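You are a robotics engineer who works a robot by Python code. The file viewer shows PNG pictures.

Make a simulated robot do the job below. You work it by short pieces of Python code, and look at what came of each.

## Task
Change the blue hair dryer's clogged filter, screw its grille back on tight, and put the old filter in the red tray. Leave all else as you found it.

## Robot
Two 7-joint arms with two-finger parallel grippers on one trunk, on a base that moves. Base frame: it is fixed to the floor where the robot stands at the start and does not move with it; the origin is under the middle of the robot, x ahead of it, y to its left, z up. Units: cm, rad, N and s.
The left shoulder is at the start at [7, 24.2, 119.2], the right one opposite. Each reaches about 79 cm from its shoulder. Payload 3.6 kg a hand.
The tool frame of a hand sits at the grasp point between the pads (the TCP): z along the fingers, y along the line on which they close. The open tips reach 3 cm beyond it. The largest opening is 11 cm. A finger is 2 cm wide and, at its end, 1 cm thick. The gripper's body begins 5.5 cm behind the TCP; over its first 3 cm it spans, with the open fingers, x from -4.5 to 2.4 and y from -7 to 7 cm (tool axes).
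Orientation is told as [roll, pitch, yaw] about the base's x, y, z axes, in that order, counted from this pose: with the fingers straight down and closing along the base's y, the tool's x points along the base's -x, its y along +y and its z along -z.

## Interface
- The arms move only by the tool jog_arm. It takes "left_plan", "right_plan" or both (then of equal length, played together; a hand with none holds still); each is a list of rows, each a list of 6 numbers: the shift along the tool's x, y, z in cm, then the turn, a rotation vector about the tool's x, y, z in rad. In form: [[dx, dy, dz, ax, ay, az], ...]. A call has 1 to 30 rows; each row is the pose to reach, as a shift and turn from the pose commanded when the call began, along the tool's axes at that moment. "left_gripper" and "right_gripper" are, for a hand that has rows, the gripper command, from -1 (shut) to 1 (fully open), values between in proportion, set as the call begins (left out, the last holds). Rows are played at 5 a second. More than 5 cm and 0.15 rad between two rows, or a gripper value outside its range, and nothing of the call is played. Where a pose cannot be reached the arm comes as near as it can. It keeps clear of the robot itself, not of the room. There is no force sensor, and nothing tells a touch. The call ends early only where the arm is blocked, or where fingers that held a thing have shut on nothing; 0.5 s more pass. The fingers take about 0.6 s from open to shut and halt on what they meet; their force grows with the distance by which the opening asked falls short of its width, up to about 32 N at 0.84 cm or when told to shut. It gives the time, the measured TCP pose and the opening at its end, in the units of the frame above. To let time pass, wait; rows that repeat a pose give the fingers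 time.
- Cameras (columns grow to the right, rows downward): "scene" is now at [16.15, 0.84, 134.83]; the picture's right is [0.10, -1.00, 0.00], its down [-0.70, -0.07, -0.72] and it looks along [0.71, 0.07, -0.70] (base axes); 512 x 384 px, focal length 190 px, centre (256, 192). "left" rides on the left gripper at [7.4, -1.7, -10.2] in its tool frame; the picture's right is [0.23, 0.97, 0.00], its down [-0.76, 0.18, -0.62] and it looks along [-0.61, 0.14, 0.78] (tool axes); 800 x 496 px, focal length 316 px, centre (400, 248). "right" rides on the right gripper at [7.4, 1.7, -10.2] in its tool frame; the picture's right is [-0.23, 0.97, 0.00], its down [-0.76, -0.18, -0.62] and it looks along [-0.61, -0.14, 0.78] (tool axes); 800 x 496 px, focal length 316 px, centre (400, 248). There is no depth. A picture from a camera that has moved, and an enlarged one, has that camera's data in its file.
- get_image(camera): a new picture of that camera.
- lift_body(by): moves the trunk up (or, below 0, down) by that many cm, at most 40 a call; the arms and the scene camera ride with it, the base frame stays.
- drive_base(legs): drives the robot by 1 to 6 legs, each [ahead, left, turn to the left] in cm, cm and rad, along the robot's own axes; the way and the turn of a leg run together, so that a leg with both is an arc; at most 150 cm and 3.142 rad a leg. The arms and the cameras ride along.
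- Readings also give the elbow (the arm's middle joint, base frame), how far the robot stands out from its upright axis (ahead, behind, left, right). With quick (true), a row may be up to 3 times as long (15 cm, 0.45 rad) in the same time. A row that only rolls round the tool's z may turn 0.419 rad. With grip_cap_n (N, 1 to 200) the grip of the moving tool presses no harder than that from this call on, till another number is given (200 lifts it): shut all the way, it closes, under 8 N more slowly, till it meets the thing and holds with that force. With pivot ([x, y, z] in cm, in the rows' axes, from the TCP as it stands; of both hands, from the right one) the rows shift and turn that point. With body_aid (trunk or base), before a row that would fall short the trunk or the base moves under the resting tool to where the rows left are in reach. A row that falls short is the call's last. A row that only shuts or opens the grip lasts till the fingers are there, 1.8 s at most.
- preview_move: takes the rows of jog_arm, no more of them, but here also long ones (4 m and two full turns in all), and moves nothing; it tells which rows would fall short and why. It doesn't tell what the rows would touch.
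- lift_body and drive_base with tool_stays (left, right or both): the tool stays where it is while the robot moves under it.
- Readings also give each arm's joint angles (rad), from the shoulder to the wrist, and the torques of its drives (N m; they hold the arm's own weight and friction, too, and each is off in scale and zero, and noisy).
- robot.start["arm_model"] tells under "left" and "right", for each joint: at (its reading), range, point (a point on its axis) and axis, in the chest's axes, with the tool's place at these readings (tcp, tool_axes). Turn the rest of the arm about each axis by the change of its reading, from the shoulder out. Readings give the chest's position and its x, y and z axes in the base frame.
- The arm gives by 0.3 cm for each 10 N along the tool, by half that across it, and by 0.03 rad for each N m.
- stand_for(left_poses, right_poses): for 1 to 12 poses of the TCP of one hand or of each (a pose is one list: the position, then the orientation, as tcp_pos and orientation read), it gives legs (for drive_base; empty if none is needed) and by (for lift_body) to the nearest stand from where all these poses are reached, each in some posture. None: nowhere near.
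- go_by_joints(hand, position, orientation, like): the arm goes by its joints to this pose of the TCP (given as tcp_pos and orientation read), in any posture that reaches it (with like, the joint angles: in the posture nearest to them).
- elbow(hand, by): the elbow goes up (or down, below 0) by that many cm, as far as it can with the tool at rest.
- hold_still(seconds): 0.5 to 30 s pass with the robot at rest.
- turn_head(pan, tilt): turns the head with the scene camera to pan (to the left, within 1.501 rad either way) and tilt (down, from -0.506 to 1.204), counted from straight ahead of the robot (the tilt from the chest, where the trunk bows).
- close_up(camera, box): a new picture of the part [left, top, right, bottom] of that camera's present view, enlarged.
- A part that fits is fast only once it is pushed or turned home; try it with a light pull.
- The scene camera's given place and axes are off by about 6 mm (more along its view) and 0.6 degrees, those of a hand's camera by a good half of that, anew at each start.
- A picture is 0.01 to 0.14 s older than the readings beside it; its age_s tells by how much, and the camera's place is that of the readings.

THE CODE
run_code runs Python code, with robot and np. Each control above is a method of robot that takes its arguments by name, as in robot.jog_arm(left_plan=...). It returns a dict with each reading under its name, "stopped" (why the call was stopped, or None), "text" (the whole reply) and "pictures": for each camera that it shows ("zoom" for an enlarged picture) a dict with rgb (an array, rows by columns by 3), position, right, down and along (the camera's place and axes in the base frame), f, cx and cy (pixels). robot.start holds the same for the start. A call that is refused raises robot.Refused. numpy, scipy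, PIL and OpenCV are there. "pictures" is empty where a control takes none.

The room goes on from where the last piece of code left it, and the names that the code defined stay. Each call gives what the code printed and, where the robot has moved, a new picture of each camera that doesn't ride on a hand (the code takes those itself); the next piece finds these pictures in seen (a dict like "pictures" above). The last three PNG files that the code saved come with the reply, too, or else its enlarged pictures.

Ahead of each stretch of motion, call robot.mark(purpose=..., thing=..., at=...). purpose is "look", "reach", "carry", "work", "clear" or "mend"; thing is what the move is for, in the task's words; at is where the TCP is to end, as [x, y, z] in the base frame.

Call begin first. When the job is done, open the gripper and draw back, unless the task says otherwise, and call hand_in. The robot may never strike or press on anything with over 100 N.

Request:
begin()

```text
The code runs in /workdir/runs/start0.
time: 0.0
left_tcp_pos: [49.17, 23.26, 114.32]
left_orientation: [0.001, 0.001, 0.002]
left_grip_width: 10.99
left_joint angles: [2.03, 0.78, -1.566, 1.686, 2.611, -2.213, 1.716]
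left_joint torques: [11.15, -1.25, 3.9, -2.23, -0.13, -0.16, 0.18]
left_elbow: [30.08, 43.9, 126.79]
right_tcp_pos: [45.11, -14.98, 121.54]
right_orientation: [0.001, 0.0, 0.0]
right_grip_width: 11.01
right_joint angles: [2.354, 0.579, -1.751, 1.676, -1.737, 2.098, -2.775]
right_joint torques: [12.68, 0.17, 6.27, -3.17, -0.04, 0.02, 0.01]
right_elbow: [29.7, -38.69, 135.39]
trunk travel left (down, up): [-30.8, 45.5]
robot x, y, heading: [-0.41, -0.03, -0.005]
stands out: [54.6, 27.1, 50.6, 45.7]
chest position: [5.21, -0.03, 119.4]
chest axes: [[0.9901, 0.0, -0.1407], [0.0, 1.0, 0.0], [0.1407, 0.0, 0.9901]]
head pan, tilt: [0.098, 0.773]
at 0 s; pictures: scene
```

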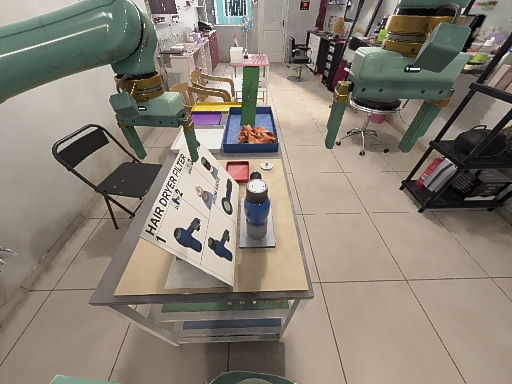

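```python
from PIL import Image
import json
def save(p,name):
    Image.fromarray(p['rgb']).save(name)
print(robot.start.keys())
r=robot.close_up(camera='scene',box=[130,120,300,300]); print(r['text']); save(r['pictures']['zoom'],'z1.png')
r=robot.get_image(camera='left'); print(r['text']); save(r['pictures']['left'],'l.png'); L0=r['pictures']['left']
r=robot.get_image(camera='right'); print(r['text']); save(r['pictures']['right'],'r.png'); R0=r['pictures']['right']
print(robot.start['arm_model'])
```

```text
dict_keys(['stopped', 'text', 'time', 'left_tcp_pos', 'left_orientation', 'left_grip_width', 'left_joint angles', 'left_joint torques', 'left_elbow', 'right_tcp_pos', 'right_orientation', 'right_grip_width', 'right_joint angles', 'right_joint torques', 'right_elbow', 'trunk travel left (down, up)', 'robot x, y, heading', 'stands out', 'chest position', 'chest axes', 'head pan, tilt', 'pictures', 'arm_model'])
2.13 times; it has an f, cx and cy of its own
taken
taken
{'left': {'at': [2.03034, 0.78051, -1.56591, 1.68529, 2.61031, -2.21238, 1.71653], 'range': [[-1.15192, 2.96706], [-0.40143, 2.56563], [-2.56563, 2.56563], [0.03491, 2.51327], [-2.86234, 2.86234], [-2.86234, 2.86234], [-3.00197, 3.00197]], 'point': [[1.93, 17.36, 0.02], [1.93, 24.17, 0.02], [7.89, 30.75, 2.97], [23.63, 44.05, 10.79], [30.76, 38.6, 14.38], [41.56, 23.2, 19.84], [42.33, 23.2, 14.39]], 'axis': [[0.0, -1.0, 0.0], [-0.4441, 0.0, 0.896], [-0.6367, -0.7036, -0.3156], [0.4472, -0.0035, -0.8944], [-0.5514, 0.7863, -0.2787], [-0.9186, 0.1249, 0.375], [-0.1403, -0.0001, 0.9901]], 'slides': [False, False, False, False, False, False, False], 'tcp': [44.22, 23.2, 1.02], 'tool_axes': [[-0.9901, -0.0009, -0.1403], [-0.0009, 1.0, -0.0001], [0.1403, 0.0001, -0.9901]]}, 'right': {'at': [2.3548, 0.57893, -1.75074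, 1.67534, -1.73643, 2.09701, -2.77472], 'range': [[-1.15192, 2.96706], [-0.40143, 2.56563], [-2.56563, 2.56563], [0.03491, 2.51327], [-2.86234, 2.86234], [-2.86234, 2.86234], [-3.00197, 3.00197]], 'point': [[1.93, -17.37, 0.02], [1.93, -24.18, 0.02], [7.47, -29.3, 5.55], [21.89, -38.85, 19.21], [27.84, -32.11, 22.76], [36.52, -14.95, 26.49], [37.29, -14.95, 21.04]], 'axis': [[0.0, -1.0, 0.0], [0.7065, 0.0, -0.7077], [0.5924, -0.5472, 0.5914], [-0.6258, 0.1498, 0.7655], [0.4428, 0.8761, 0.1906], [-0.2375, 0.8082, -0.5389], [0.1406, 0.0, -0.9901]], 'slides': [False, False, False, False, False, False, False], 'tcp': [39.19, -14.95, 7.68], 'tool_axes': [[-0.9901, -0.0005, -0.1406], [-0.0005, 1.0, -0.0001], [0.1406, 0.0, -0.9901]]}}
at 0 s; pictures: z1.png, l.png, r.png
```

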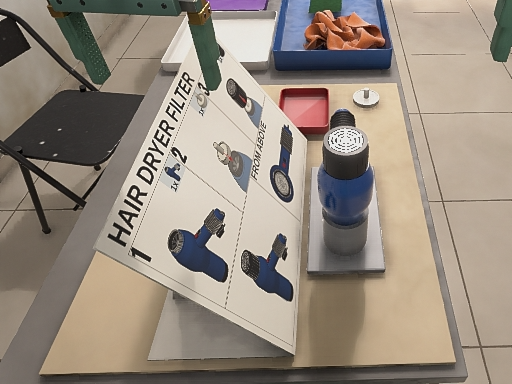

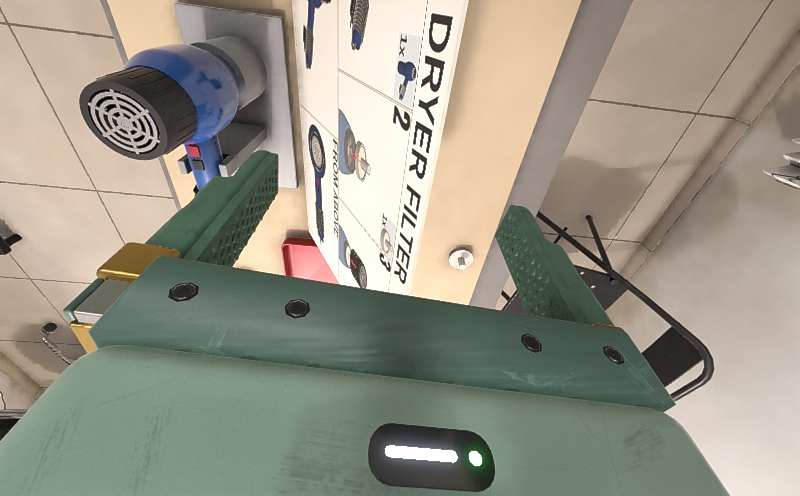

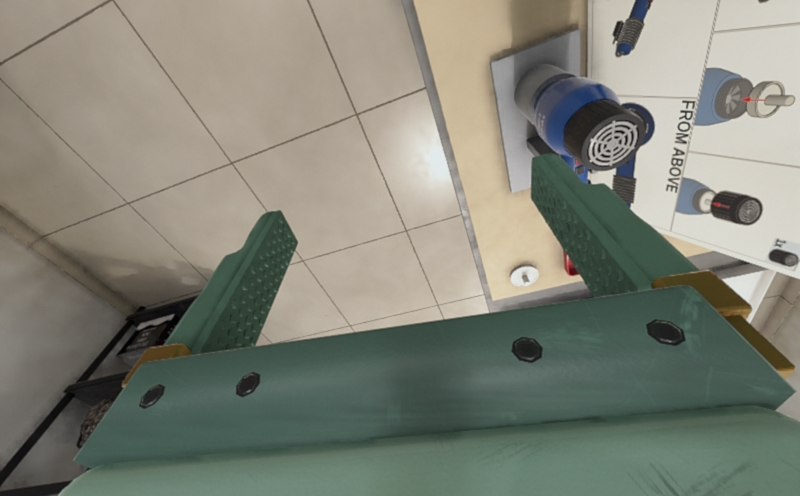

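```python
def cu(cam,box,name):
    r=robot.close_up(camera=cam,box=box); p=r['pictures']['zoom']; save(p,name); return p
a=cu('scene',[135,190,245,295],'z1.png')
b=cu('scene',[160,125,250,225],'z2.png')
c=cu('right',[570,0,800,290],'z3.png')
print(a['rgb'].shape,c['rgb'].shape)
S0=robot.start['pictures']['scene']
for p in (S0,L0,R0): print({k:v for k,v in p.items() if k!='rgb'})
```

```text
(384, 512, 3) (496, 800, 3)
{'position': array([ 16.15,   0.84, 134.83]), 'right': array([ 0.0968, -0.9953,  0.    ]), 'down': array([-0.6953, -0.0676, -0.7155]), 'along': array([ 0.7122,  0.0693, -0.6986]), 'f': 190.0, 'cx': 256.0, 'cy': 192.0, 'age_s': 0.109}
{'position': array([ 41.66,  21.47, 124.28]), 'right': array([-0.2273,  0.9738, -0.001 ]), 'down': array([0.7629, 0.1787, 0.6213]), 'along': array([ 0.6052,  0.1405, -0.7836]), 'f': 315.9, 'cx': 400.0, 'cy': 248.0, 'age_s': 0.117}
{'position': array([ 37.71, -13.23, 131.72]), 'right': array([ 0.2259,  0.9742, -0.001 ]), 'down': array([ 0.7629, -0.1764,  0.622 ]), 'along': array([ 0.6057, -0.1413, -0.7831]), 'f': 315.9, 'cx': 400.0, 'cy': 248.0, 'age_s': 0.12}
at 0 s; pictures: z1.png, z2.png, z3.png
```

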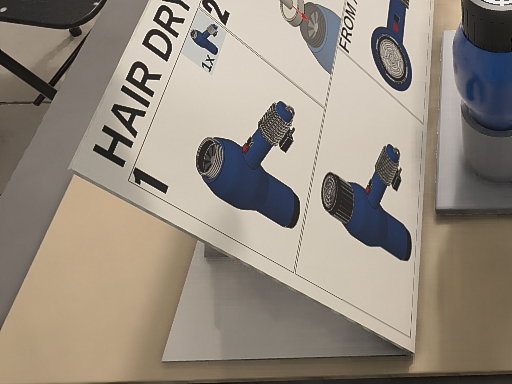

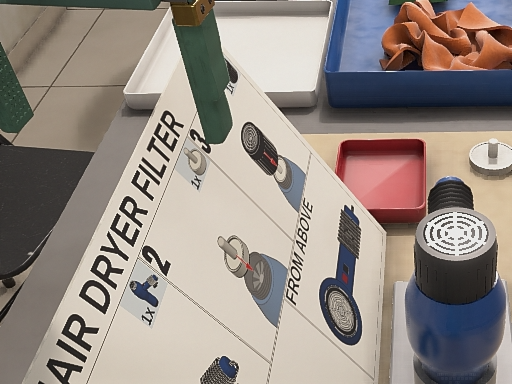

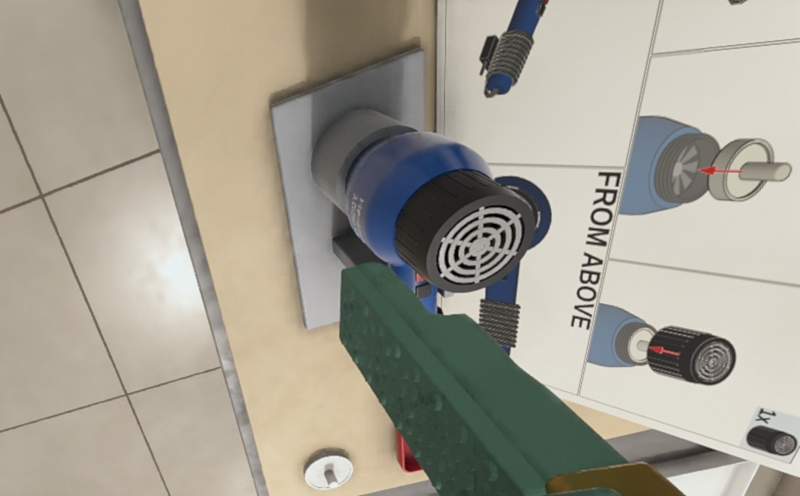

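```python
Zl=cu('left',[420,230,500,285],'z1.png')
Zr=cu('right',[485,248,565,303],'z2.png')
Zs=cu('scene',[220,150,290,200],'z3.png')
```

```text
at 0 s; pictures: z1.png, z2.png, z3.png
```

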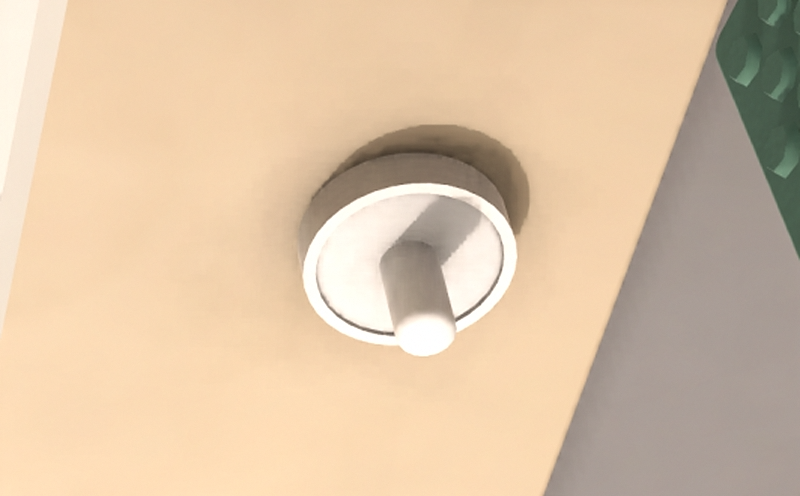

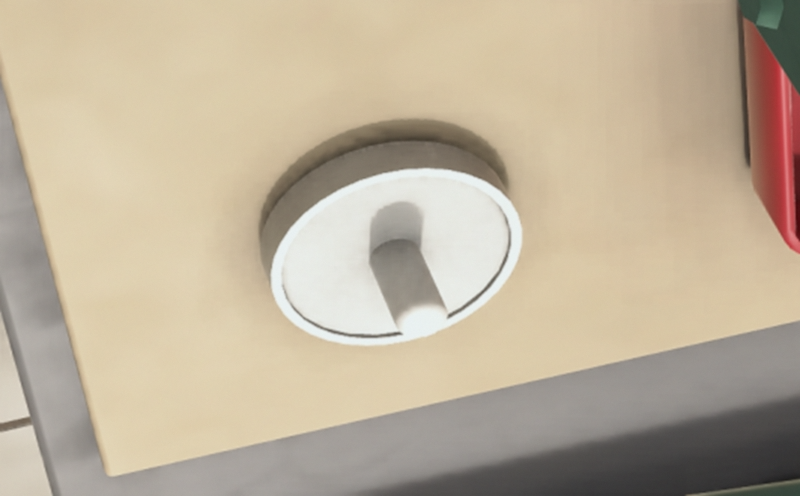

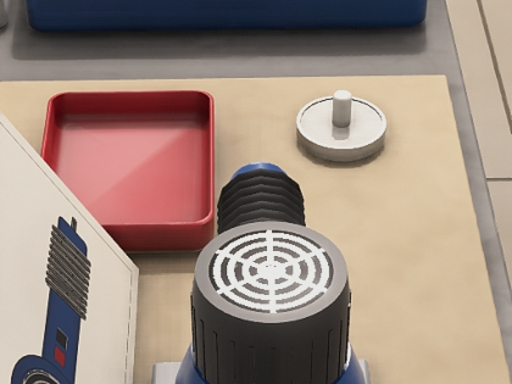

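```python
Dl=cu('left',[60,20,300,200],'z1.png')
Dr=cu('right',[490,40,680,190],'z2.png')
Ds=cu('scene',[215,165,300,255],'z3.png')
```

```text
at 0 s; pictures: z1.png, z2.png, z3.png
```

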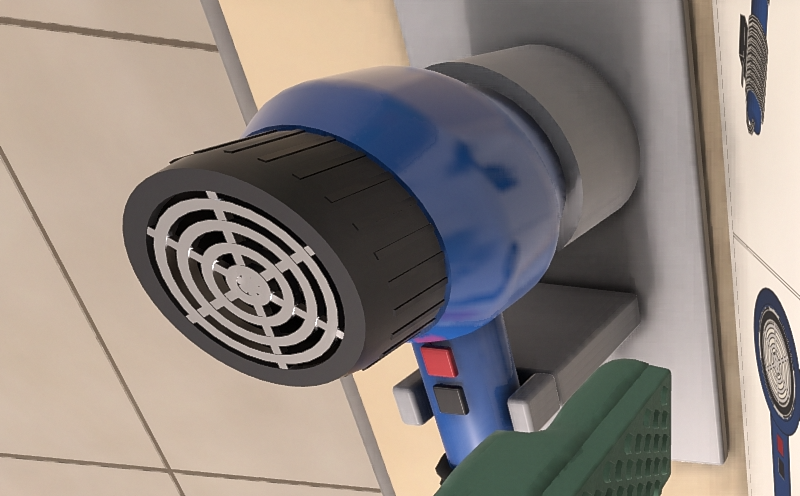

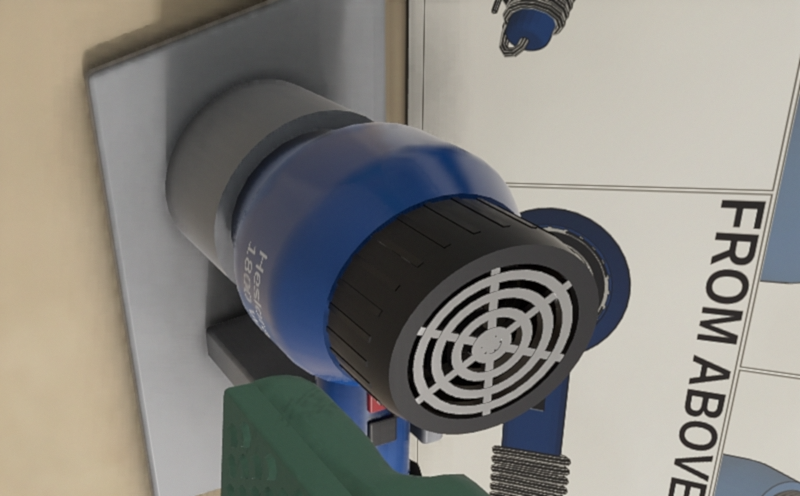

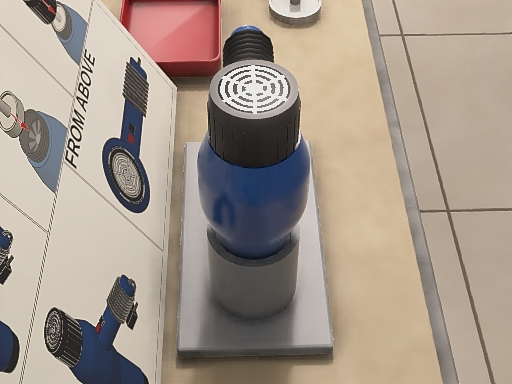

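```python
def ray(p,u,v):
    d=p['along']+p['right']*(u-p['cx'])/p['f']+p['down']*(v-p['cy'])/p['f']
    return np.array(p['position'],float),d/np.linalg.norm(d)
def tri(obs):
    A=np.zeros((3,3));b=np.zeros(3);rs=[ray(*o) for o in obs]
    for o,d in rs:
        M=np.eye(3)-np.outer(d,d);A+=M;b+=M@o
    x=np.linalg.solve(A,b)
    return x.round(2),[round(float(np.linalg.norm(np.cross(x-o,d))),2) for o,d in rs]
def onz(p,u,v,z):
    o,d=ray(p,u,v);return (o+d*(z-o[2])/d[2])
def proj(p,x):
    d=np.array(x,float)-p['position'];w=d@p['along']
    return np.array([p['cx']+p['f']*(d@p['right'])/w,p['cy']+p['f']*(d@p['down'])/w]).T
np.set_printoptions(precision=3,suppress=True,linewidth=150)
print('grille top',tri([(Dl,249,286),(Dr,490,346),(Zs,271,270)]), tri([(Dl,249,286),(Dr,490,346)]))
print('filter R tip',tri([(Zr,422,320),(Zs,342,94)]))
print('mat corner',tri([(Zr,110,475),(Zs,446,75)]))
print('plate corner near right',tri([(Dr,88,78),(Ds,333,348)]))
print('plate corner near left',tri([(c,423,47),(Ds,179,350),(L0,282,16)]))
print('plate corner near right',tri([(Dr,88,78),(Ds,333,348),(L0,176,3)]))
print('plate far left',tri([(Dl,725,463),(Ds,186,143)]))
print('red button',tri([(Dl,438,361),(Dr,380,403)]))
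```

```text
grille top (array([ 53.  ,   4.16, 101.34]), [0.11, 0.31, 0.22]) (array([ 53.02,   4.18, 101.52]), [0.2, 0.2])
filter R tip (array([93.43,  3.19, 80.62]), [0.25, 0.25])
mat corner (array([101.98,  -4.06,  76.79]), [0.26, 0.26])
plate corner near right (array([47.87, -2.34, 79.96]), [0.0, 0.0])
plate corner near left (array([46.14,  9.05, 80.86]), [0.08, 0.1, 0.07])
plate corner near right (array([47.74, -2.4 , 80.32]), [0.07, 0.1, 0.06])
plate far left (array([67.17, 11.58, 80.87]), [0.2, 0.2])
red button (array([57.86,  4.59, 94.55]), [0.3, 0.3])
at 0 s; pictures: none, as the robot has not moved
```

```python
def circ(P):
    P=np.array(P)[:,:2];A=np.c_[2*P,np.ones(len(P))];s=np.linalg.lstsq(A,(P**2).sum(1),rcond=None)[0]
    r=np.sqrt(s[2]+s[0]**2+s[1]**2);return s[:2].round(2),round(2*r,2),round(np.std(np.linalg.norm(P-s[:2],axis=1)),3)
for z in (80,81):
    print(z,'filter L',circ([onz(Zl,u,v,z) for u,v in [(303,275),(320,222),(370,190),(430,183),(490,203),(517,250),(500,300),(340,332),(385,345)]]))
    print(z,'filter R',circ([onz(Zr,u,v,z) for u,v in [(271,280),(295,222),(350,183),(420,168),(490,185),(522,235),(495,292),(360,345),(300,327)]]))
    print(z,'filter R s',circ([onz(Zs,u,v,z) for u,v in [(296,122),(386,122),(341,149),(310,102),(370,103),(310,140),(374,140)]]))
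z=101.45
print('grille',circ([onz(Dl,u,v,z) for u,v in [(123,225),(140,182),(185,168),(260,188),(330,245),(365,320),(350,370),(305,386),(220,360),(150,293)]]))
print('grille',circ([onz(Dr,u,v,z) for u,v in [(389,372),(410,310),(470,260),(530,245),(580,265),(598,310),(570,380),(460,433),(410,415)]]))
print('grille',circ([onz(Zs,u,v,z) for u,v in [(194,272),(271,222),(348,270),(271,322)]]))
print('sign near top',tri([(S0,140,237),(L0,470,0)]))
print('sign far top', tri([(S0,181,128),(L0,410,294)]))
print('sign bottom near',onz(S0,233,286,80),'far',onz(Zs,138,267,80))
print('tray',[onz(Zs,u,v,82) for u,v in [(48,93),(213,92),(213,222),(30,222)]])
print('mat',[onz(S0,u,v,79.7) for u,v in [(113,295),(308,290),(280,159)]], onz(Zr,110,475,79.7))
print('table',[onz(S0,u,v,79.5) for u,v in [(90,302),(313,296)]])
r=robot.get_image(camera='scene');Image.fromarray(r['pictures']['scene']['rgb']).resize((1024,768),Image.LANCZOS).save('s.png')
E=cu('left',[280,0,600,310],'z1.png')
```

```text
80 filter L (array([75.91, 40.95]), np.float64(4.39), np.float64(0.026))
80 filter R (array([92.06,  2.89]), np.float64(6.08), np.float64(0.017))
80 filter R s (array([90.85,  2.98]), np.float64(5.87), np.float64(0.034))
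81 filter L (array([75.14, 40.51]), np.float64(4.29), np.float64(0.026))
81 filter R (array([91.01,  2.57]), np.float64(5.96), np.float64(0.017))
81 filter R s (array([89.48,  2.94]), np.float64(5.76), np.float64(0.033))
grille (array([52.81,  4.21]), np.float64(5.4), np.float64(0.017))
grille (array([53.24,  4.32]), np.float64(5.66), np.float64(0.091))
grille (array([52.55,  4.11]), np.float64(5.37), np.float64(0.053))
sign near top (array([39.03, 27.88, 96.77]), [2.39, 2.39])
sign far top (array([ 53.65,  22.99, 114.53]), [2.07, 2.07])
sign bottom near [34.72   8.984 80.   ] far [75.452 13.987 80.   ]
tray [array([89.368, 22.05 , 82.   ]), array([90.519, 11.369, 82.   ]), array([77.579,  9.772, 82.   ]), array([76.543, 20.421, 82.   ])]
mat [array([29.466, 40.507, 79.7  ]), array([ 35.775, -11.448,  79.7  ]), array([97.28 , -3.449, 79.7  ])] [98.888 -4.378 79.7  ]
table [array([27.341, 45.575, 79.5  ]), array([ 34.453, -12.674,  79.5  ])]
at 0 s; pictures: s.png, z1.png
```

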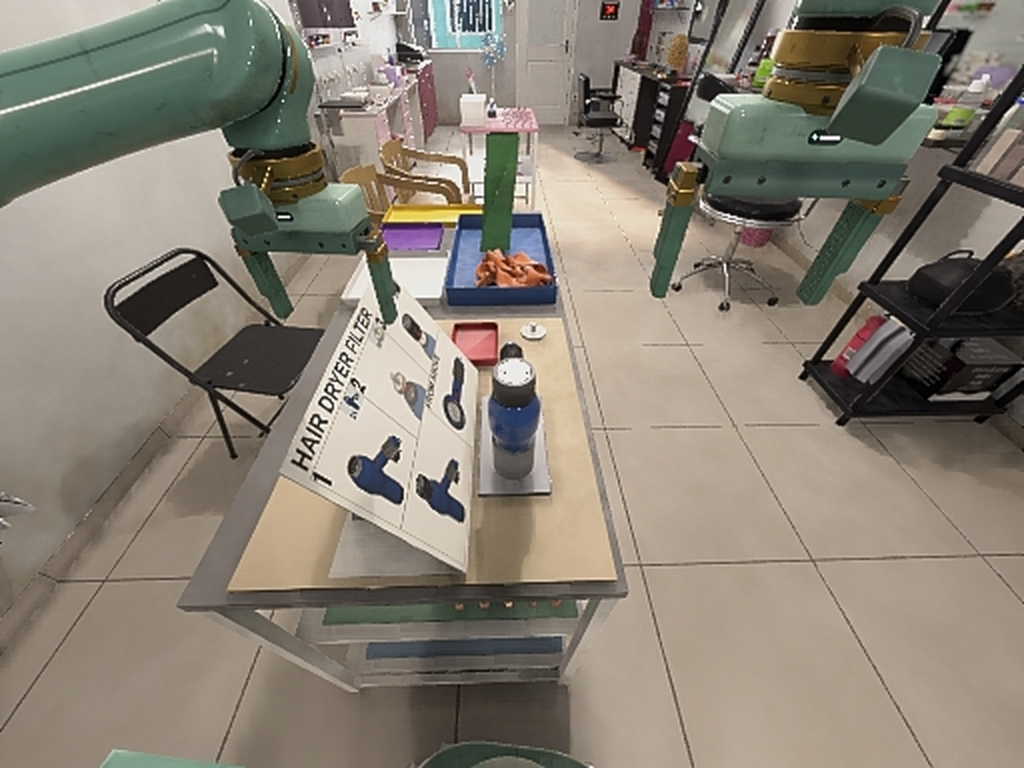

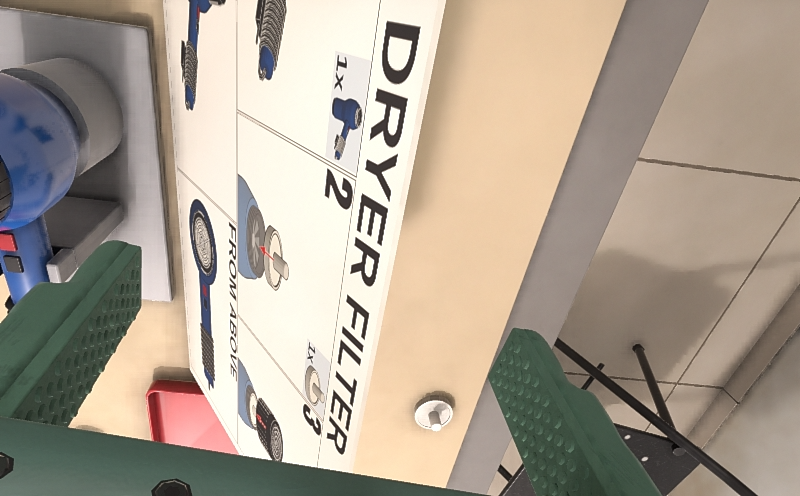

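```python
print('2',tri([(b,178,258),(E,337,190)]))
print('arrow',tri([(b,249,272),(E,262,248),(c,698,170)]))
print('F',tri([(b,291,298),(E,231,226),(c,606,174)]))
print('3',tri([(b,200,143),(E,308,418)]))
print('1x box far',tri([(b,230,86),(c,766,415)]))
print('base front',[onz(S0,255,371,z) for z in (20,30,40)])
LP=[[53,4.2,100,0,0,0],[53,4.2,110,0,0,0],[83.5,16,83,0,0,0],[75.1,40.5,82.5,0,0,0],[75,40,112,0,0,0]]
RP=[[53,4.2,100,0,0,0],[53,4.2,108,0,0,0]]
for lp,rp in ((LP,RP),(LP[:2],RP),(LP[2:3],None),(LP[3:4],None)):
    kw=dict(left_poses=lp)
    if rp: kw['right_poses']=rp
    print(robot.stand_for(**kw)['text'])
```

```text
2 (array([ 48.58,  22.67, 100.86]), [0.48, 0.48])
arrow (array([53.98, 20.02, 95.25]), [0.42, 0.22, 0.34])
F (array([54.66, 17.54, 91.52]), [0.21, 0.1, 0.19])
3 (array([ 60.3 ,  24.33, 102.22]), [0.26, 0.26])
1x box far (array([ 70.2 ,  25.67, 101.37]), [0.4, 0.4])
base front [array([20.889,  1.748, 20.   ]), array([20.476,  1.669, 30.   ]), array([20.063,  1.59 , 40.   ])]
legs: None
by: None
legs: [[7.5, -7.5, 0.0], [0.0, 0.0, 0.262]]
by: 0.0
legs: [[37.5, -45.0, 0.0]]
by: -20.0
legs: [[0.0, 22.5, 0.0], [0.0, 0.0, -0.524]]
by: -30.0
at 0 s; pictures: scene
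```

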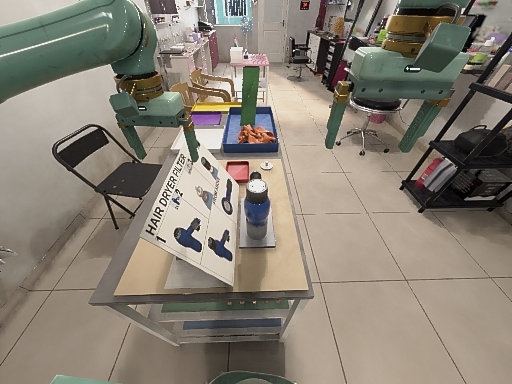

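```python
from scipy.spatial.transform import Rotation as Rot
from scipy.optimize import least_squares
import cv2
RD=np.diag([-1.,1,-1])
def Rof(o): return Rot.from_euler('xyz',o).as_matrix()@RD
def oof(R): return Rot.from_matrix(R@RD).as_euler('xyz')
AM=robot.start['arm_model']
def fk(h,q,cp,cA):
    m=AM[h];R=np.eye(3);t=np.zeros(3);pts=[]
    for i in range(7):
        p=np.array(m['point'][i]);a=np.array(m['axis'][i]);a=a/np.linalg.norm(a)
        pts.append(R@p+t)
        Ri=Rot.from_rotvec(a*(q[i]-m['at'][i])).as_matrix()
        t=R@(p-Ri@p)+t;R=R@Ri
    C=np.array(cA).T
    return cp+C@(R@np.array(m['tcp'])+t),C@R@np.array(m['tool_axes']).T,[cp+C@p for p in pts]
def ik(h,pos,R,q0,cp,cA,w=0.05):
    rg=np.array(AM[h]['range'])
    def f(q):
        p,Rr,_=fk(h,q,cp,cA)
        return np.r_[p-pos,30*Rot.from_matrix(Rr@R.T).as_rotvec(),w*(q-q0)]
    s=least_squares(f,np.clip(q0,rg[:,0]+1e-3,rg[:,1]-1e-3),bounds=(rg[:,0],rg[:,1]))
    return s.x,np.linalg.norm(s.fun[:6])
st=robot.start
cp=np.array(st['chest position']);cA=np.array(st['chest axes'])
for h in('left','right'):
    p,R,pts=fk(h,st[h+'_joint angles'],cp,cA);print(p,oof(R),pts[1],pts[3],pts[5])
q,e=ik('right',np.array([53,4.2,101]),Rof([0,0,0]),np.array(st['right_joint angles']),cp,cA);print(q,e,fk('right',q,cp,cA)[2][3])
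def draw(p,circles,name,pts=()):
    im=p['rgb'].copy()
    for c0,rad in circles:
        t=np.linspace(0,2*np.pi,60)
        for x in np.c_[c0[0]+rad*np.cos(t),c0[1]+rad*np.sin(t),np.full(60,c0[2])]:
            u=proj(p,x);cv2.circle(im,(int(round(u[0])),int(round(u[1]))),1,(255,255,0),-1)
    for x in pts:
        u=proj(p,x);cv2.circle(im,(int(round(u[0])),int(round(u[1]))),3,(255,0,0),-1)
    Image.fromarray(im).save(name)
draw(Dl,[([52.81,4.21,101.45],2.7),([52.81,4.21,97],2.7)],'z1.png')
draw(Ds,[([52.55,4.11,101.45],2.7),([52.55,4.11,97],2.7),([52.55,4.11,80.6],3.4)],'z2.png')
def rel(st,h,pos,R):
    R0=Rof(st[h+'_orientation']);p0=np.array(st[h+'_tcp_pos'])
    return list(R0.T@(np.array(pos)-p0))+list(Rot.from_matrix(R0.T@R).as_rotvec())
d=rel(st,'right',[53,4.2,108],Rof([0,0,0]))[:3];d2=rel(st,'right',[53,4.2,101],Rof([0,0,0]))[:3]
rows=[list(np.array(d)*k/4)+[0,0,5.0*k/4] for k in range(1,5)]+[d2+[0,0,5.0-k*0.5] for k in range(13)]
print(robot.preview_move(right_plan=rows)['text'])
```

```text
[ 49.11   23.144 114.166] [ 0.001  0.001 -0.001] [  7.124  24.14  119.148] [ 30.137  44.008 126.754] [ 49.141  23.133 133.174]
[ 45.076 -14.994 121.443] [-0.001  0.001  0.001] [  7.124 -24.21  119.148] [ 29.599 -38.882 135.321] [ 45.105 -14.974 140.443]
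[ 1.859 -0.033 -1.787  1.119 -1.871  1.731 -2.552] 0.000150943602986515 [ 37.968 -20.348 123.107]
right hand would fall short: row 17 (row 17: joint 7 at its end (1 is at the shoulder); short by 0.0 cm and 0.506 rad; another posture of the arm reaches the last pose; with body_aid the robot looks for a place from which the rows are in reach)
at 0 s; pictures: scene, z1.png, z2.png
```

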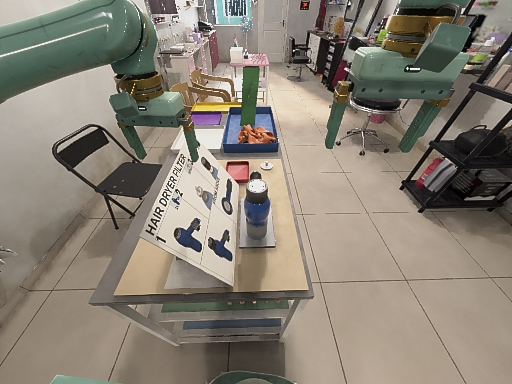

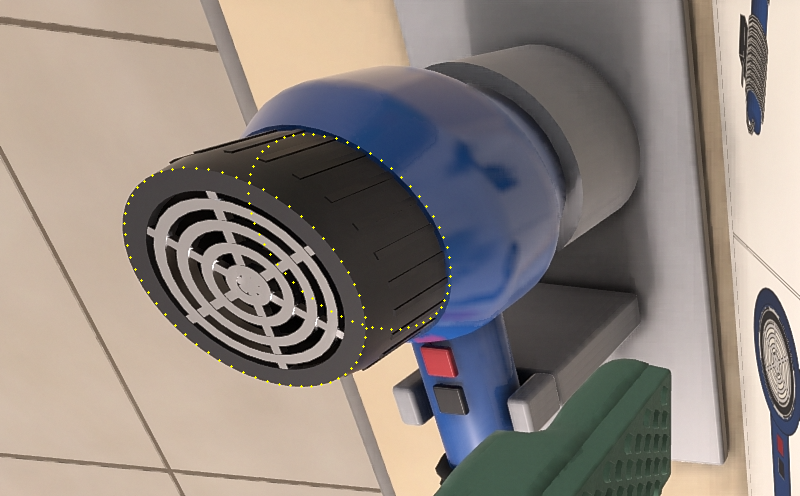

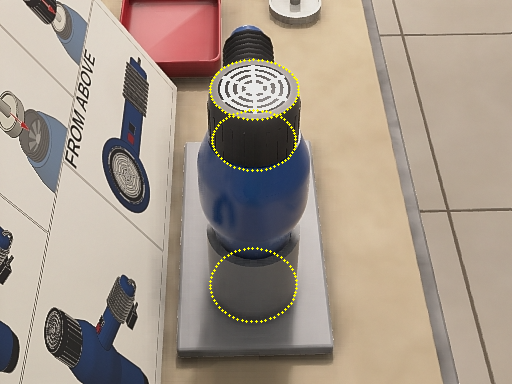

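```python
ST=robot.start
CMD={h:[np.array(ST[h+'_tcp_pos']),Rof(ST[h+'_orientation'])] for h in('left','right')}
def show(r):
    print('t',r['time'],'stopped',r['stopped'])
    for h in('left','right'):
        print(h,r[h+'_tcp_pos'],r[h+'_orientation'],'w',r[h+'_grip_width'],'q',r[h+'_joint angles'],'tq',r[h+'_joint torques'],'el',r[h+'_elbow'])
def torows(h,poses):
    p0,R0=CMD[h];rows=[];prev=np.zeros(3)
    for p,R in poses:
        rv=Rot.from_matrix(R0.T@R).as_rotvec();n=np.linalg.norm(rv)
        if n>1e-6:
            rv=min([rv,rv*(1-2*np.pi/n),rv*(1+2*np.pi/n)],key=lambda x:np.linalg.norm(x-prev))
        prev=rv
        rows.append([round(float(x),4) for x in np.r_[R0.T@(np.array(p)-p0),rv]])
    return rows
def go(left=None,right=None,preview=False,**kw):
    global ST
    args={}
    for h,P in(('left',left),('right',right)):
        if P is not None: args[h+'_plan']=torows(h,P)
    if preview:
        print(robot.preview_move(**args)['text']);return
    r=robot.jog_arm(**args,**kw);ST=r
    for h,P in(('left',left),('right',right)):
        if P is not None:
            CMD[h]=[np.array(P[-1][0],float),P[-1][1]] if not r['stopped'] else [np.array(r[h+'_tcp_pos']),Rof(r[h+'_orientation'])]
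    show(r)
    if r['stopped']: print(r['text'])
    return r
def pic(cam,name=None):
    p=robot.get_image(camera=cam)['pictures'][cam]
    if name: save(p,name)
    return p
def zoomat(cam,x,half,name):
    p=pic(cam);u=proj(p,x);H,W=p['rgb'].shape[:2]
    hh=half*p['f']/((np.array(x)-p['position'])@p['along']);hw=hh*W/H
    u=np.clip(u,[hw,hh],[W-hw,H-hh])
    z=cu(cam,[int(max(0,u[0]-hw)),int(max(0,u[1]-hh)),int(min(W,u[0]+hw)),int(min(H,u[1]+hh))],name)
    z['st']=ST
    return z
G=np.array([53.0,4.2,101.4])
p0=CMD['right'][0].copy();p1=G+[0,0,6.0]
N=36
P=[(p0+(p1-p0)*np.array([min(1,k/30),min(1,k/30),k/N]),Rof([0,0,-5.3*k/N])) for k in range(1,N+1)]
robot.mark(purpose='reach',thing="hair dryer's grille",at=[53,4.2,101])
r=go(right=P[:22])
A1=zoomat('right',G,7,'z1.png')
if not r['stopped']:
    r=go(right=P[22:])
    A2=zoomat('right',G,6,'z2.png')
    pic('left','l.png')
```

```text
t 5.6 stopped None
left [49.19, 23.25, 114.3] [0.001, 0.001, 0.002] w 10.99 q [2.035, 0.78, -1.567, 1.684, 2.615, -2.215, 1.717] tq [11.04, -1.24, 3.85, -2.32, -0.13, -0.12, 0.2] el [30.28, 43.91, 126.86]
right [50.75, -0.93, 112.93] [0.003, -0.003, 3.047] w 11.01 q [1.984, 0.152, -1.55, 1.311, -2.044, 2.103, 0.553] tq [16.25, 2.01, 6.65, -1.25, -0.05, 0.06, 0.03] el [37.16, -26.23, 127.33]
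t 8.8 stopped None
left [49.2, 23.26, 114.3] [0.001, 0.001, 0.002] w 10.99 q [2.033, 0.78, -1.567, 1.684, 2.613, -2.215, 1.717] tq [11.18, -1.39, 3.86, -2.23, -0.15, -0.16, 0.21] el [29.92, 44.18, 126.94]
right [52.9, 4.26, 107.28] [0.0, 0.002, 0.982] w 11.01 q [1.749, -0.047, -1.363, 1.08, -2.424, 2.217, 2.496] tq [16.16, 0.56, 5.85, 0.33, 0.0, 0.07, 0.02] el [37.91, -20.05, 120.77]
at 9 s; pictures: scene, z1.png, z2.png, l.png
```

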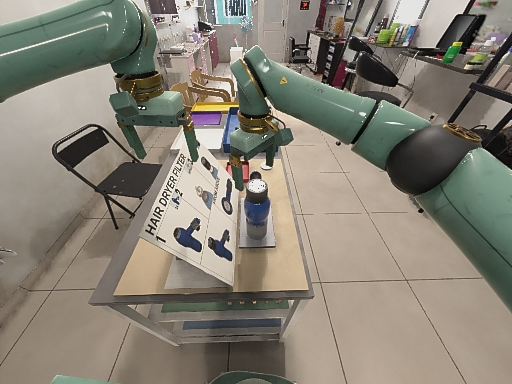

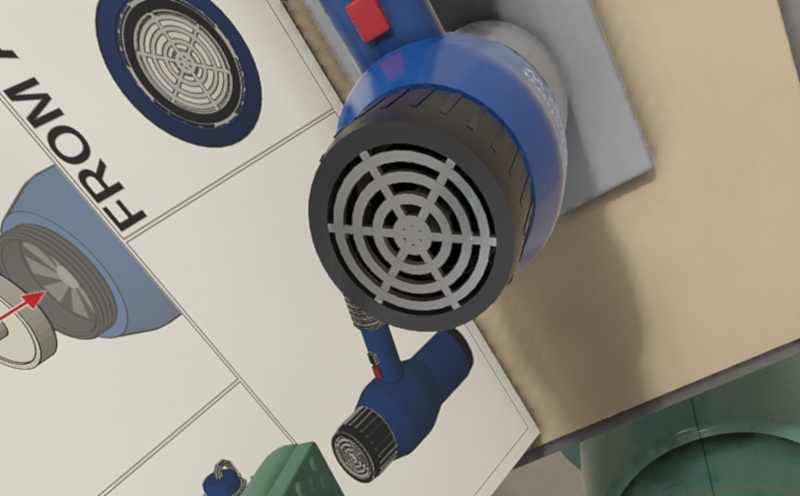

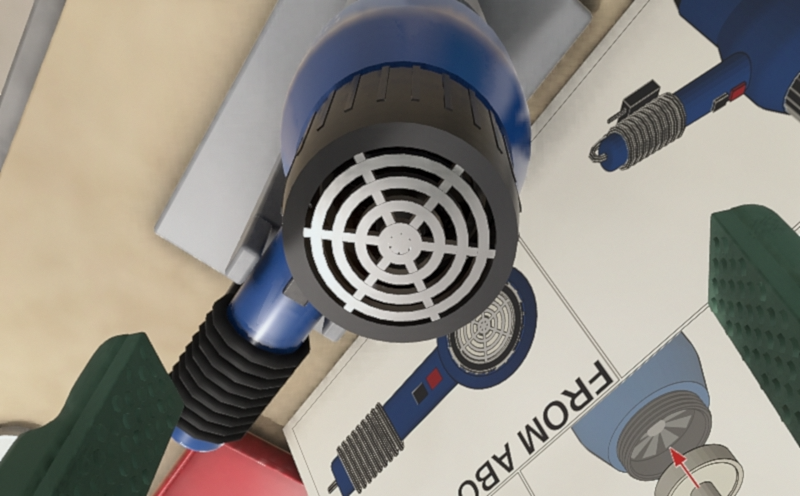

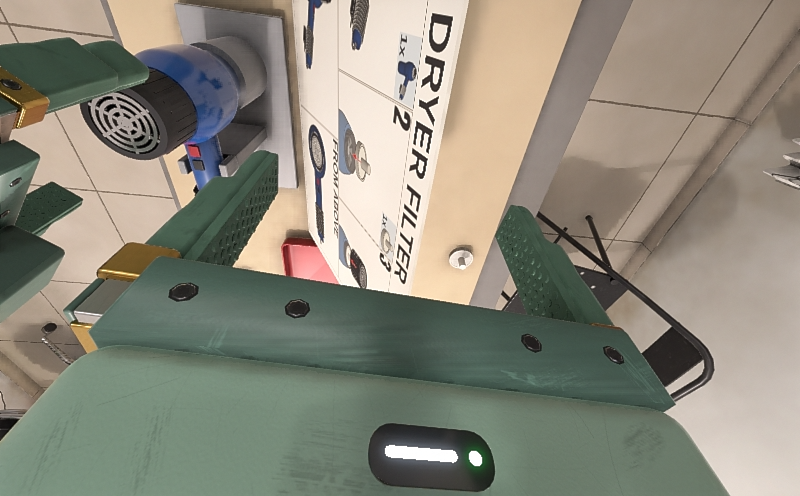

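```python
print(tri([(A1,412,235),(A2,400,243),(Dr,490,346)]))
print(onz(A1,412,235,101.4),onz(A2,400,243,101.4),onz(Dr,490,346,101.4))
for p,h in((Dr,'right'),(c,'right'),(Zr,'right'),(R0,'right'),(Dl,'left'),(Zl,'left'),(L0,'left'),(E,'left')): p['st']=robot.start;p['h']=h
A1['h']=A2['h']='right'
def corr(p,x):
    R=Rof(p['st'][p['h']+'_orientation']);D=Rot.from_rotvec(R@x[3:6]).as_matrix()
    q=dict(p);q['position']=p['position']+R@x[:3]
    for k in('right','down','along'):q[k]=D@p[k]
    return q
sp={'A1':(A1,[(363,152),(452,160),(496,241),(457,308),(377,303),(328,228)]),
    'A2':(A2,[(358,153),(461,166),(495,255),(436,320),(347,316),(304,233)]),
    'Dr':(Dr,[(496,268),(569,283),(563,357),(487,416),(416,405),(417,331)]),
    'Dl':(Dl,[(210,192),(312,251),(343,336),(284,368),(189,320),(147,231)])}
obs=[]
for k,(p,uv) in sp.items():
    X=np.array([onz(p,u,v,101.4) for u,v in uv]);m=X.mean(0);an=np.arctan2(*(X-m)[:,[1,0]].T)
    print(k,m,np.linalg.norm(X-m,axis=1),np.degrees(an)%60)
    for (u,v),t in zip(uv,an): obs.append((p,u,v,t))
a0=obs[0][3]%(np.pi/3)
def res(x):
    out=[]
    for p,u,v,t in obs:
        k=round((t-a0)/(np.pi/3));t=x[4]+k*np.pi/3
        q=corr(p,x[5:11] if p['h']=='right' else x[11:17])
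        out+=list((proj(q,x[:3]+x[3]*np.array([np.cos(t),np.sin(t),0]))-[u,v])/2.5)
    return np.r_[out,x[5:8]/.25,x[8:11]/.005,x[11:14]/.25,x[14:17]/.005]
s=least_squares(res,np.r_[G,2.2,a0,np.zeros(12)]);print(s.x,np.abs(s.fun).max(),np.sqrt(np.diag(np.linalg.inv(s.jac.T@s.jac))))
CAL={'right':s.x[5:11],'left':s.x[11:17]}
pic('right','r.png')
```

```text
(array([ 53.11,   4.02, 101.42]), [0.29, 0.23, 0.26])
[ 53.242   3.742 101.4  ] [ 52.891   4.077 101.4  ] [ 53.304   4.304 101.4  ]
A1 [ 53.237   3.727 101.4  ] [2.328 2.34  2.321 2.331 2.377 2.326] [6.018 6.614 7.285 6.552 6.689 6.655]
A2 [ 52.916   4.105 101.4  ] [2.362 2.347 2.328 2.289 2.427 2.315] [5.881 6.741 6.32  6.466 7.893 5.874]
Dr [ 53.282   4.314 101.4  ] [2.325 2.317 2.319 2.346 2.379 2.354] [6.122 7.376 8.199 7.191 7.886 6.696]
Dl [ 52.855   4.161 101.4  ] [2.204 2.201 2.214 2.184 2.225 2.232] [6.673 5.68  7.282 7.274 6.299 7.159]
[ 53.18    3.989 101.2     2.308   0.119  -0.156  -0.329   0.287  -0.001   0.004  -0.004   0.008   0.209  -0.284   0.001  -0.002  -0.002] 1.518638047880745 [0.032 0.041 0.25  0.02  0.006 0.074 0.089 0.209 0.003 0.004 0.003 0.151 0.185 0.209 0.004 0.004 0.004]
at 9 s; pictures: r.png
```

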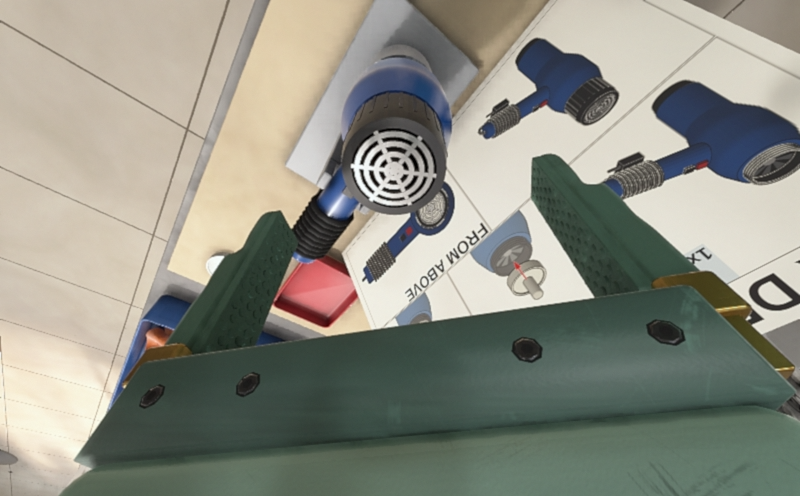

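```python
for h in('right','left'):
    p=pic(h);p['st']=ST;p['h']=h
    R=Rof(ST[h+'_orientation']);t=np.array(ST[h+'_tcp_pos'])
    z=cu(h,[240,110,570,290],'tmp.png');z['st']=ST;z['h']=h
    pts=[t+R@np.array([x,y,3]) for y in(-5.5,5.5) for x in(1,-1)]
    print(h,[proj(z,x).round(0) for x in pts],[proj(corr(z,CAL[h]),x).round(0) for x in pts])
    draw(corr(z,CAL[h]),[],h+'.png',pts)
    globals()['F'+h]=z
print(CMD['right'][0],oof(CMD['right'][1]))
```

```text
right [array([ 96., 258.]), array([139., 338.]), array([665., 136.]), array([666., 234.])] [array([102., 258.]), array([145., 339.]), array([687., 134.]), array([686., 234.])]
left [array([102., 154.]), array([102., 250.]), array([673., 274.]), array([631., 352.])] [array([ 94., 143.]), array([ 95., 239.]), array([659., 264.]), array([618., 342.])]
[ 53.    4.2 107.4] [0.    0.    0.983]
at 9 s; pictures: right.png, tmp.png, left.png
```

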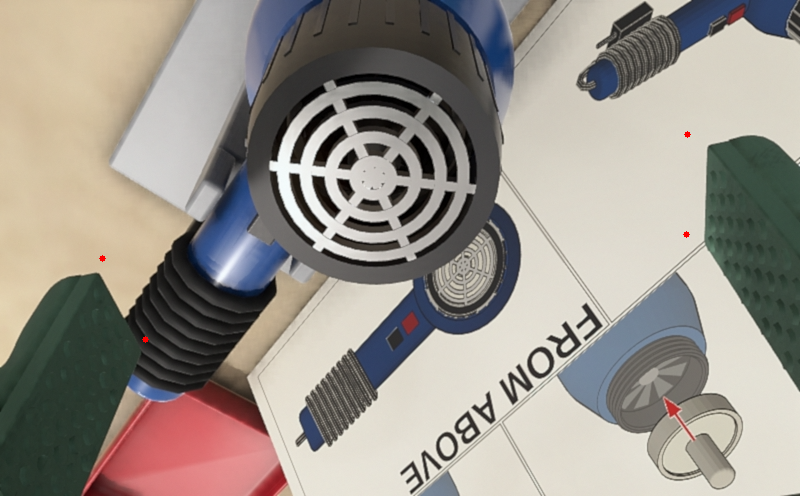

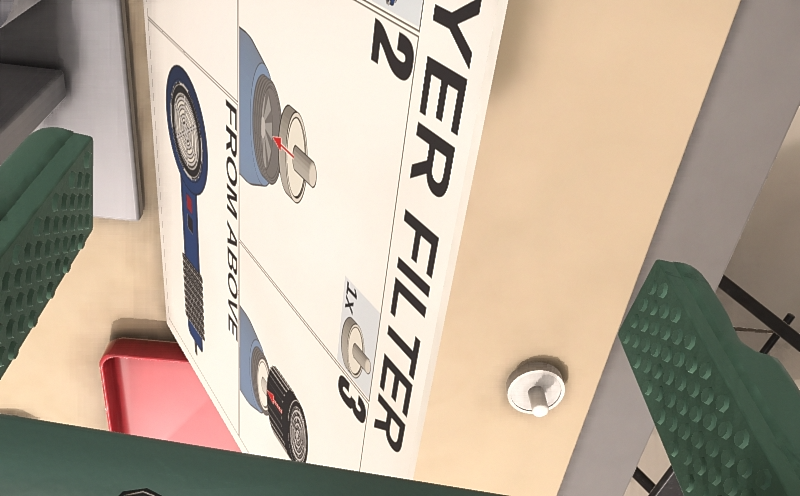

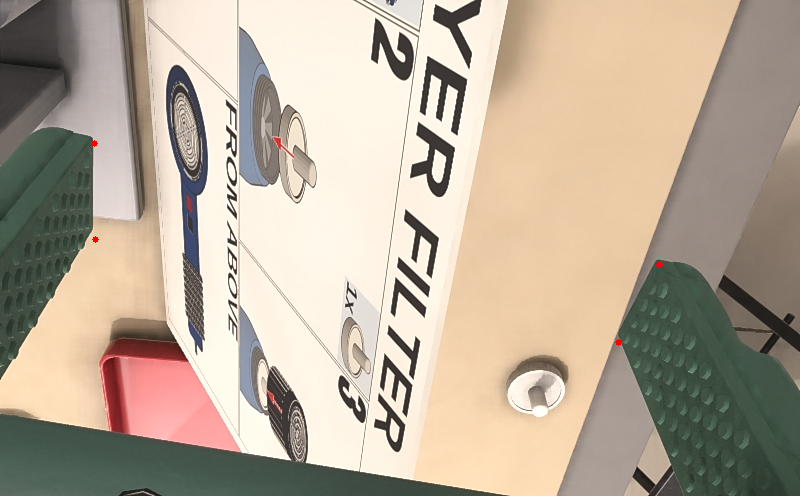

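```python
tips={'right':(Fright,[(97,274),(142,349),(708,146),(706,241)]),'left':(Fleft,[(92,138),(93,231),(657,260),(619,337)])}
def res2(x):
    out=list(res(x[:17]))
    for h,(z,uv) in tips.items():
        R=Rof(z['st'][h+'_orientation']);t=np.array(z['st'][h+'_tcp_pos'])
        q=corr(z,x[5:11] if h=='right' else x[11:17])
        pts=[t+R@np.array([a*x[17],y*x[18],x[19]]) for y in(-1,1) for a in(1,-1)]
        for X,u in zip(pts,uv): out+=list((proj(q,X)-u)/2.5)
    return np.r_[out,(x[17]-1)/.1,(x[18]-5.55)/.07,(x[19]-3)/.1]
s=least_squares(res2,np.r_[s.x[:17],1,5.5,3]);print(s.x,np.abs(s.fun).max(),np.sqrt(np.diag(np.linalg.inv(s.jac.T@s.jac))))
CAL={'right':s.x[5:11],'left':s.x[11:17]}
G=s.x[:3].copy()
print('grille',circ([onz(corr(Dl,CAL['left']),u,v,G[2]) for u,v in [(123,225),(140,182),(185,168),(260,188),(330,245),(365,320),(350,370),(305,386),(220,360),(150,293)]]))
```

```text
[ 53.195   3.909 101.047   2.291   0.118  -0.155  -0.53    0.752  -0.007   0.001  -0.004  -0.103   0.202  -0.483  -0.004   0.004   0.      0.95
   5.553   2.958] 3.0092467886893286 [0.025 0.026 0.122 0.015 0.006 0.059 0.044 0.101 0.002 0.003 0.002 0.076 0.071 0.11  0.004 0.004 0.003 0.019 0.03  0.088]
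grille (array([53.18,  3.92]), np.float64(5.57), np.float64(0.02))
at 9 s; pictures: none, as the robot has not moved
```

```python
def line(h,p1,R1,n,ease=False,start=None):
    p0,R0=start if start is not None else CMD[h];rv=Rot.from_matrix(R0.T@R1).as_rotvec();out=[]
    for k in range(1,n+1):
        t=k/n
        if ease:t=1-(1-t)**1.6
        out.append((p0+(np.array(p1)-p0)*t,R0@Rot.from_rotvec(rv*t).as_matrix()))
    return out
GC=np.array([G[0]+0.07,G[1]-0.04,100.8])
robot.mark(purpose='reach',thing="hair dryer's grille",at=list(GC))
r=go(right=line('right',GC,Rof([0,0,-5.6]),5,True),right_gripper=0.4)
B0=zoomat('left',[53.2,3.9,95],10,'z0.png')
pic('right','r.png')
```

```text
t 10.2 stopped None
left [49.19, 23.26, 114.31] [0.001, 0.001, 0.002] w 10.99 q [2.03, 0.78, -1.566, 1.684, 2.609, -2.211, 1.716] tq [10.76, -1.27, 3.86, -2.16, -0.18, -0.13, 0.19] el [30.26, 44.17, 126.54]
right [53.18, 4.0, 100.66] [-0.003, 0.003, 0.683] w 7.71 q [1.573, -0.035, -1.314, 1.112, -2.573, 2.169, 2.81] tq [16.15, -0.56, 5.55, 1.36, 0.04, -0.02, 0.06] el [37.98, -20.1, 116.0]
at 10 s; pictures: scene, z0.png, r.png
```

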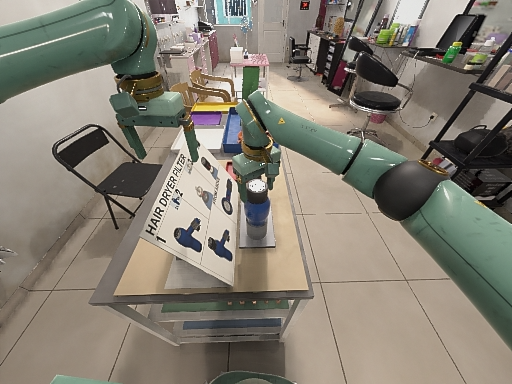

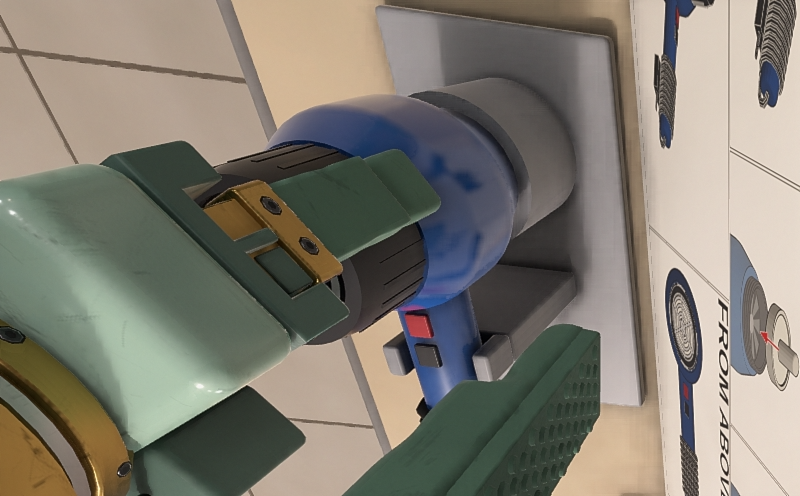

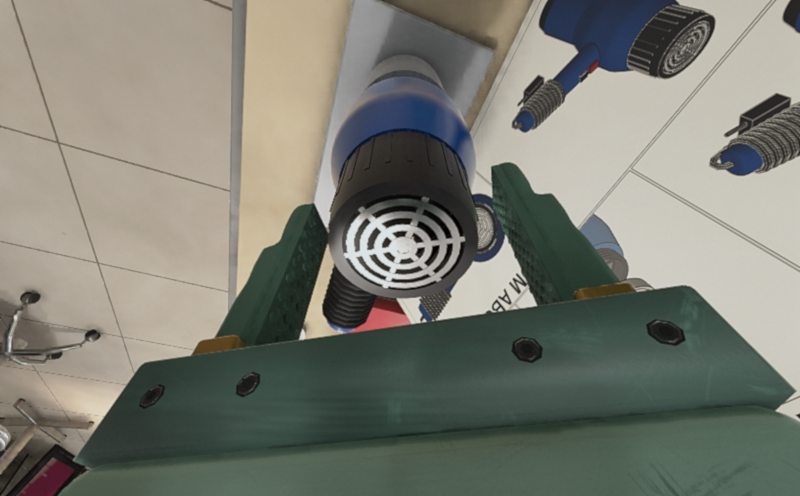

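```python
robot.mark(purpose='work',thing="hair dryer's grille",at=list(GC))
r=go(right=[tuple(CMD['right'])],right_gripper=-1)
H0=cu('right',[290,90,520,310],'h0.png');H0['st']=ST;H0['h']='right'
if 5.0<r['right_grip_width']<6.1:
    r=go(right=[(GC+[0,0,0.04*k*0.1],Rof([0,0,-5.6+0.1*k])) for k in range(1,5)])
    B1=zoomat('left',[53.2,3.9,95],10,'z1.png')
    H1=cu('right',[290,90,520,310],'h1.png');H1['st']=ST;H1['h']='right'
```

```text
t 11.3 stopped None
left [49.18, 23.24, 114.31] [0.001, 0.001, 0.002] w 10.99 q [2.03, 0.78, -1.566, 1.684, 2.609, -2.211, 1.716] tq [11.08, -1.32, 3.8, -2.22, -0.13, -0.14, 0.2] el [30.26, 44.17, 126.54]
right [53.15, 4.01, 100.68] [-0.001, 0.005, 0.683] w 5.8 q [1.574, -0.035, -1.316, 1.11, -2.571, 2.171, 2.808] tq [16.1, 0.26, 5.36, 1.44, -0.16, -0.06, 0.0] el [37.98, -20.1, 116.0]
t 12.5 stopped None
left [49.21, 23.26, 114.3] [0.001, 0.001, 0.002] w 10.99 q [2.03, 0.78, -1.566, 1.684, 2.611, -2.213, 1.716] tq [11.24, -1.18, 3.87, -2.23, -0.13, -0.14, 0.2] el [30.26, 44.17, 126.54]
right [53.11, 3.85, 100.77] [0.0, 0.002, 1.079] w 5.8 q [1.606, -0.019, -1.37, 1.124, -2.48, 2.112, 2.459] tq [17.18, -0.84, 5.63, 1.58, 0.21, 0.02, -0.1] el [38.0, -20.78, 116.6]
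at 13 s; pictures: scene, h0.png, z1.png, h1.png
```

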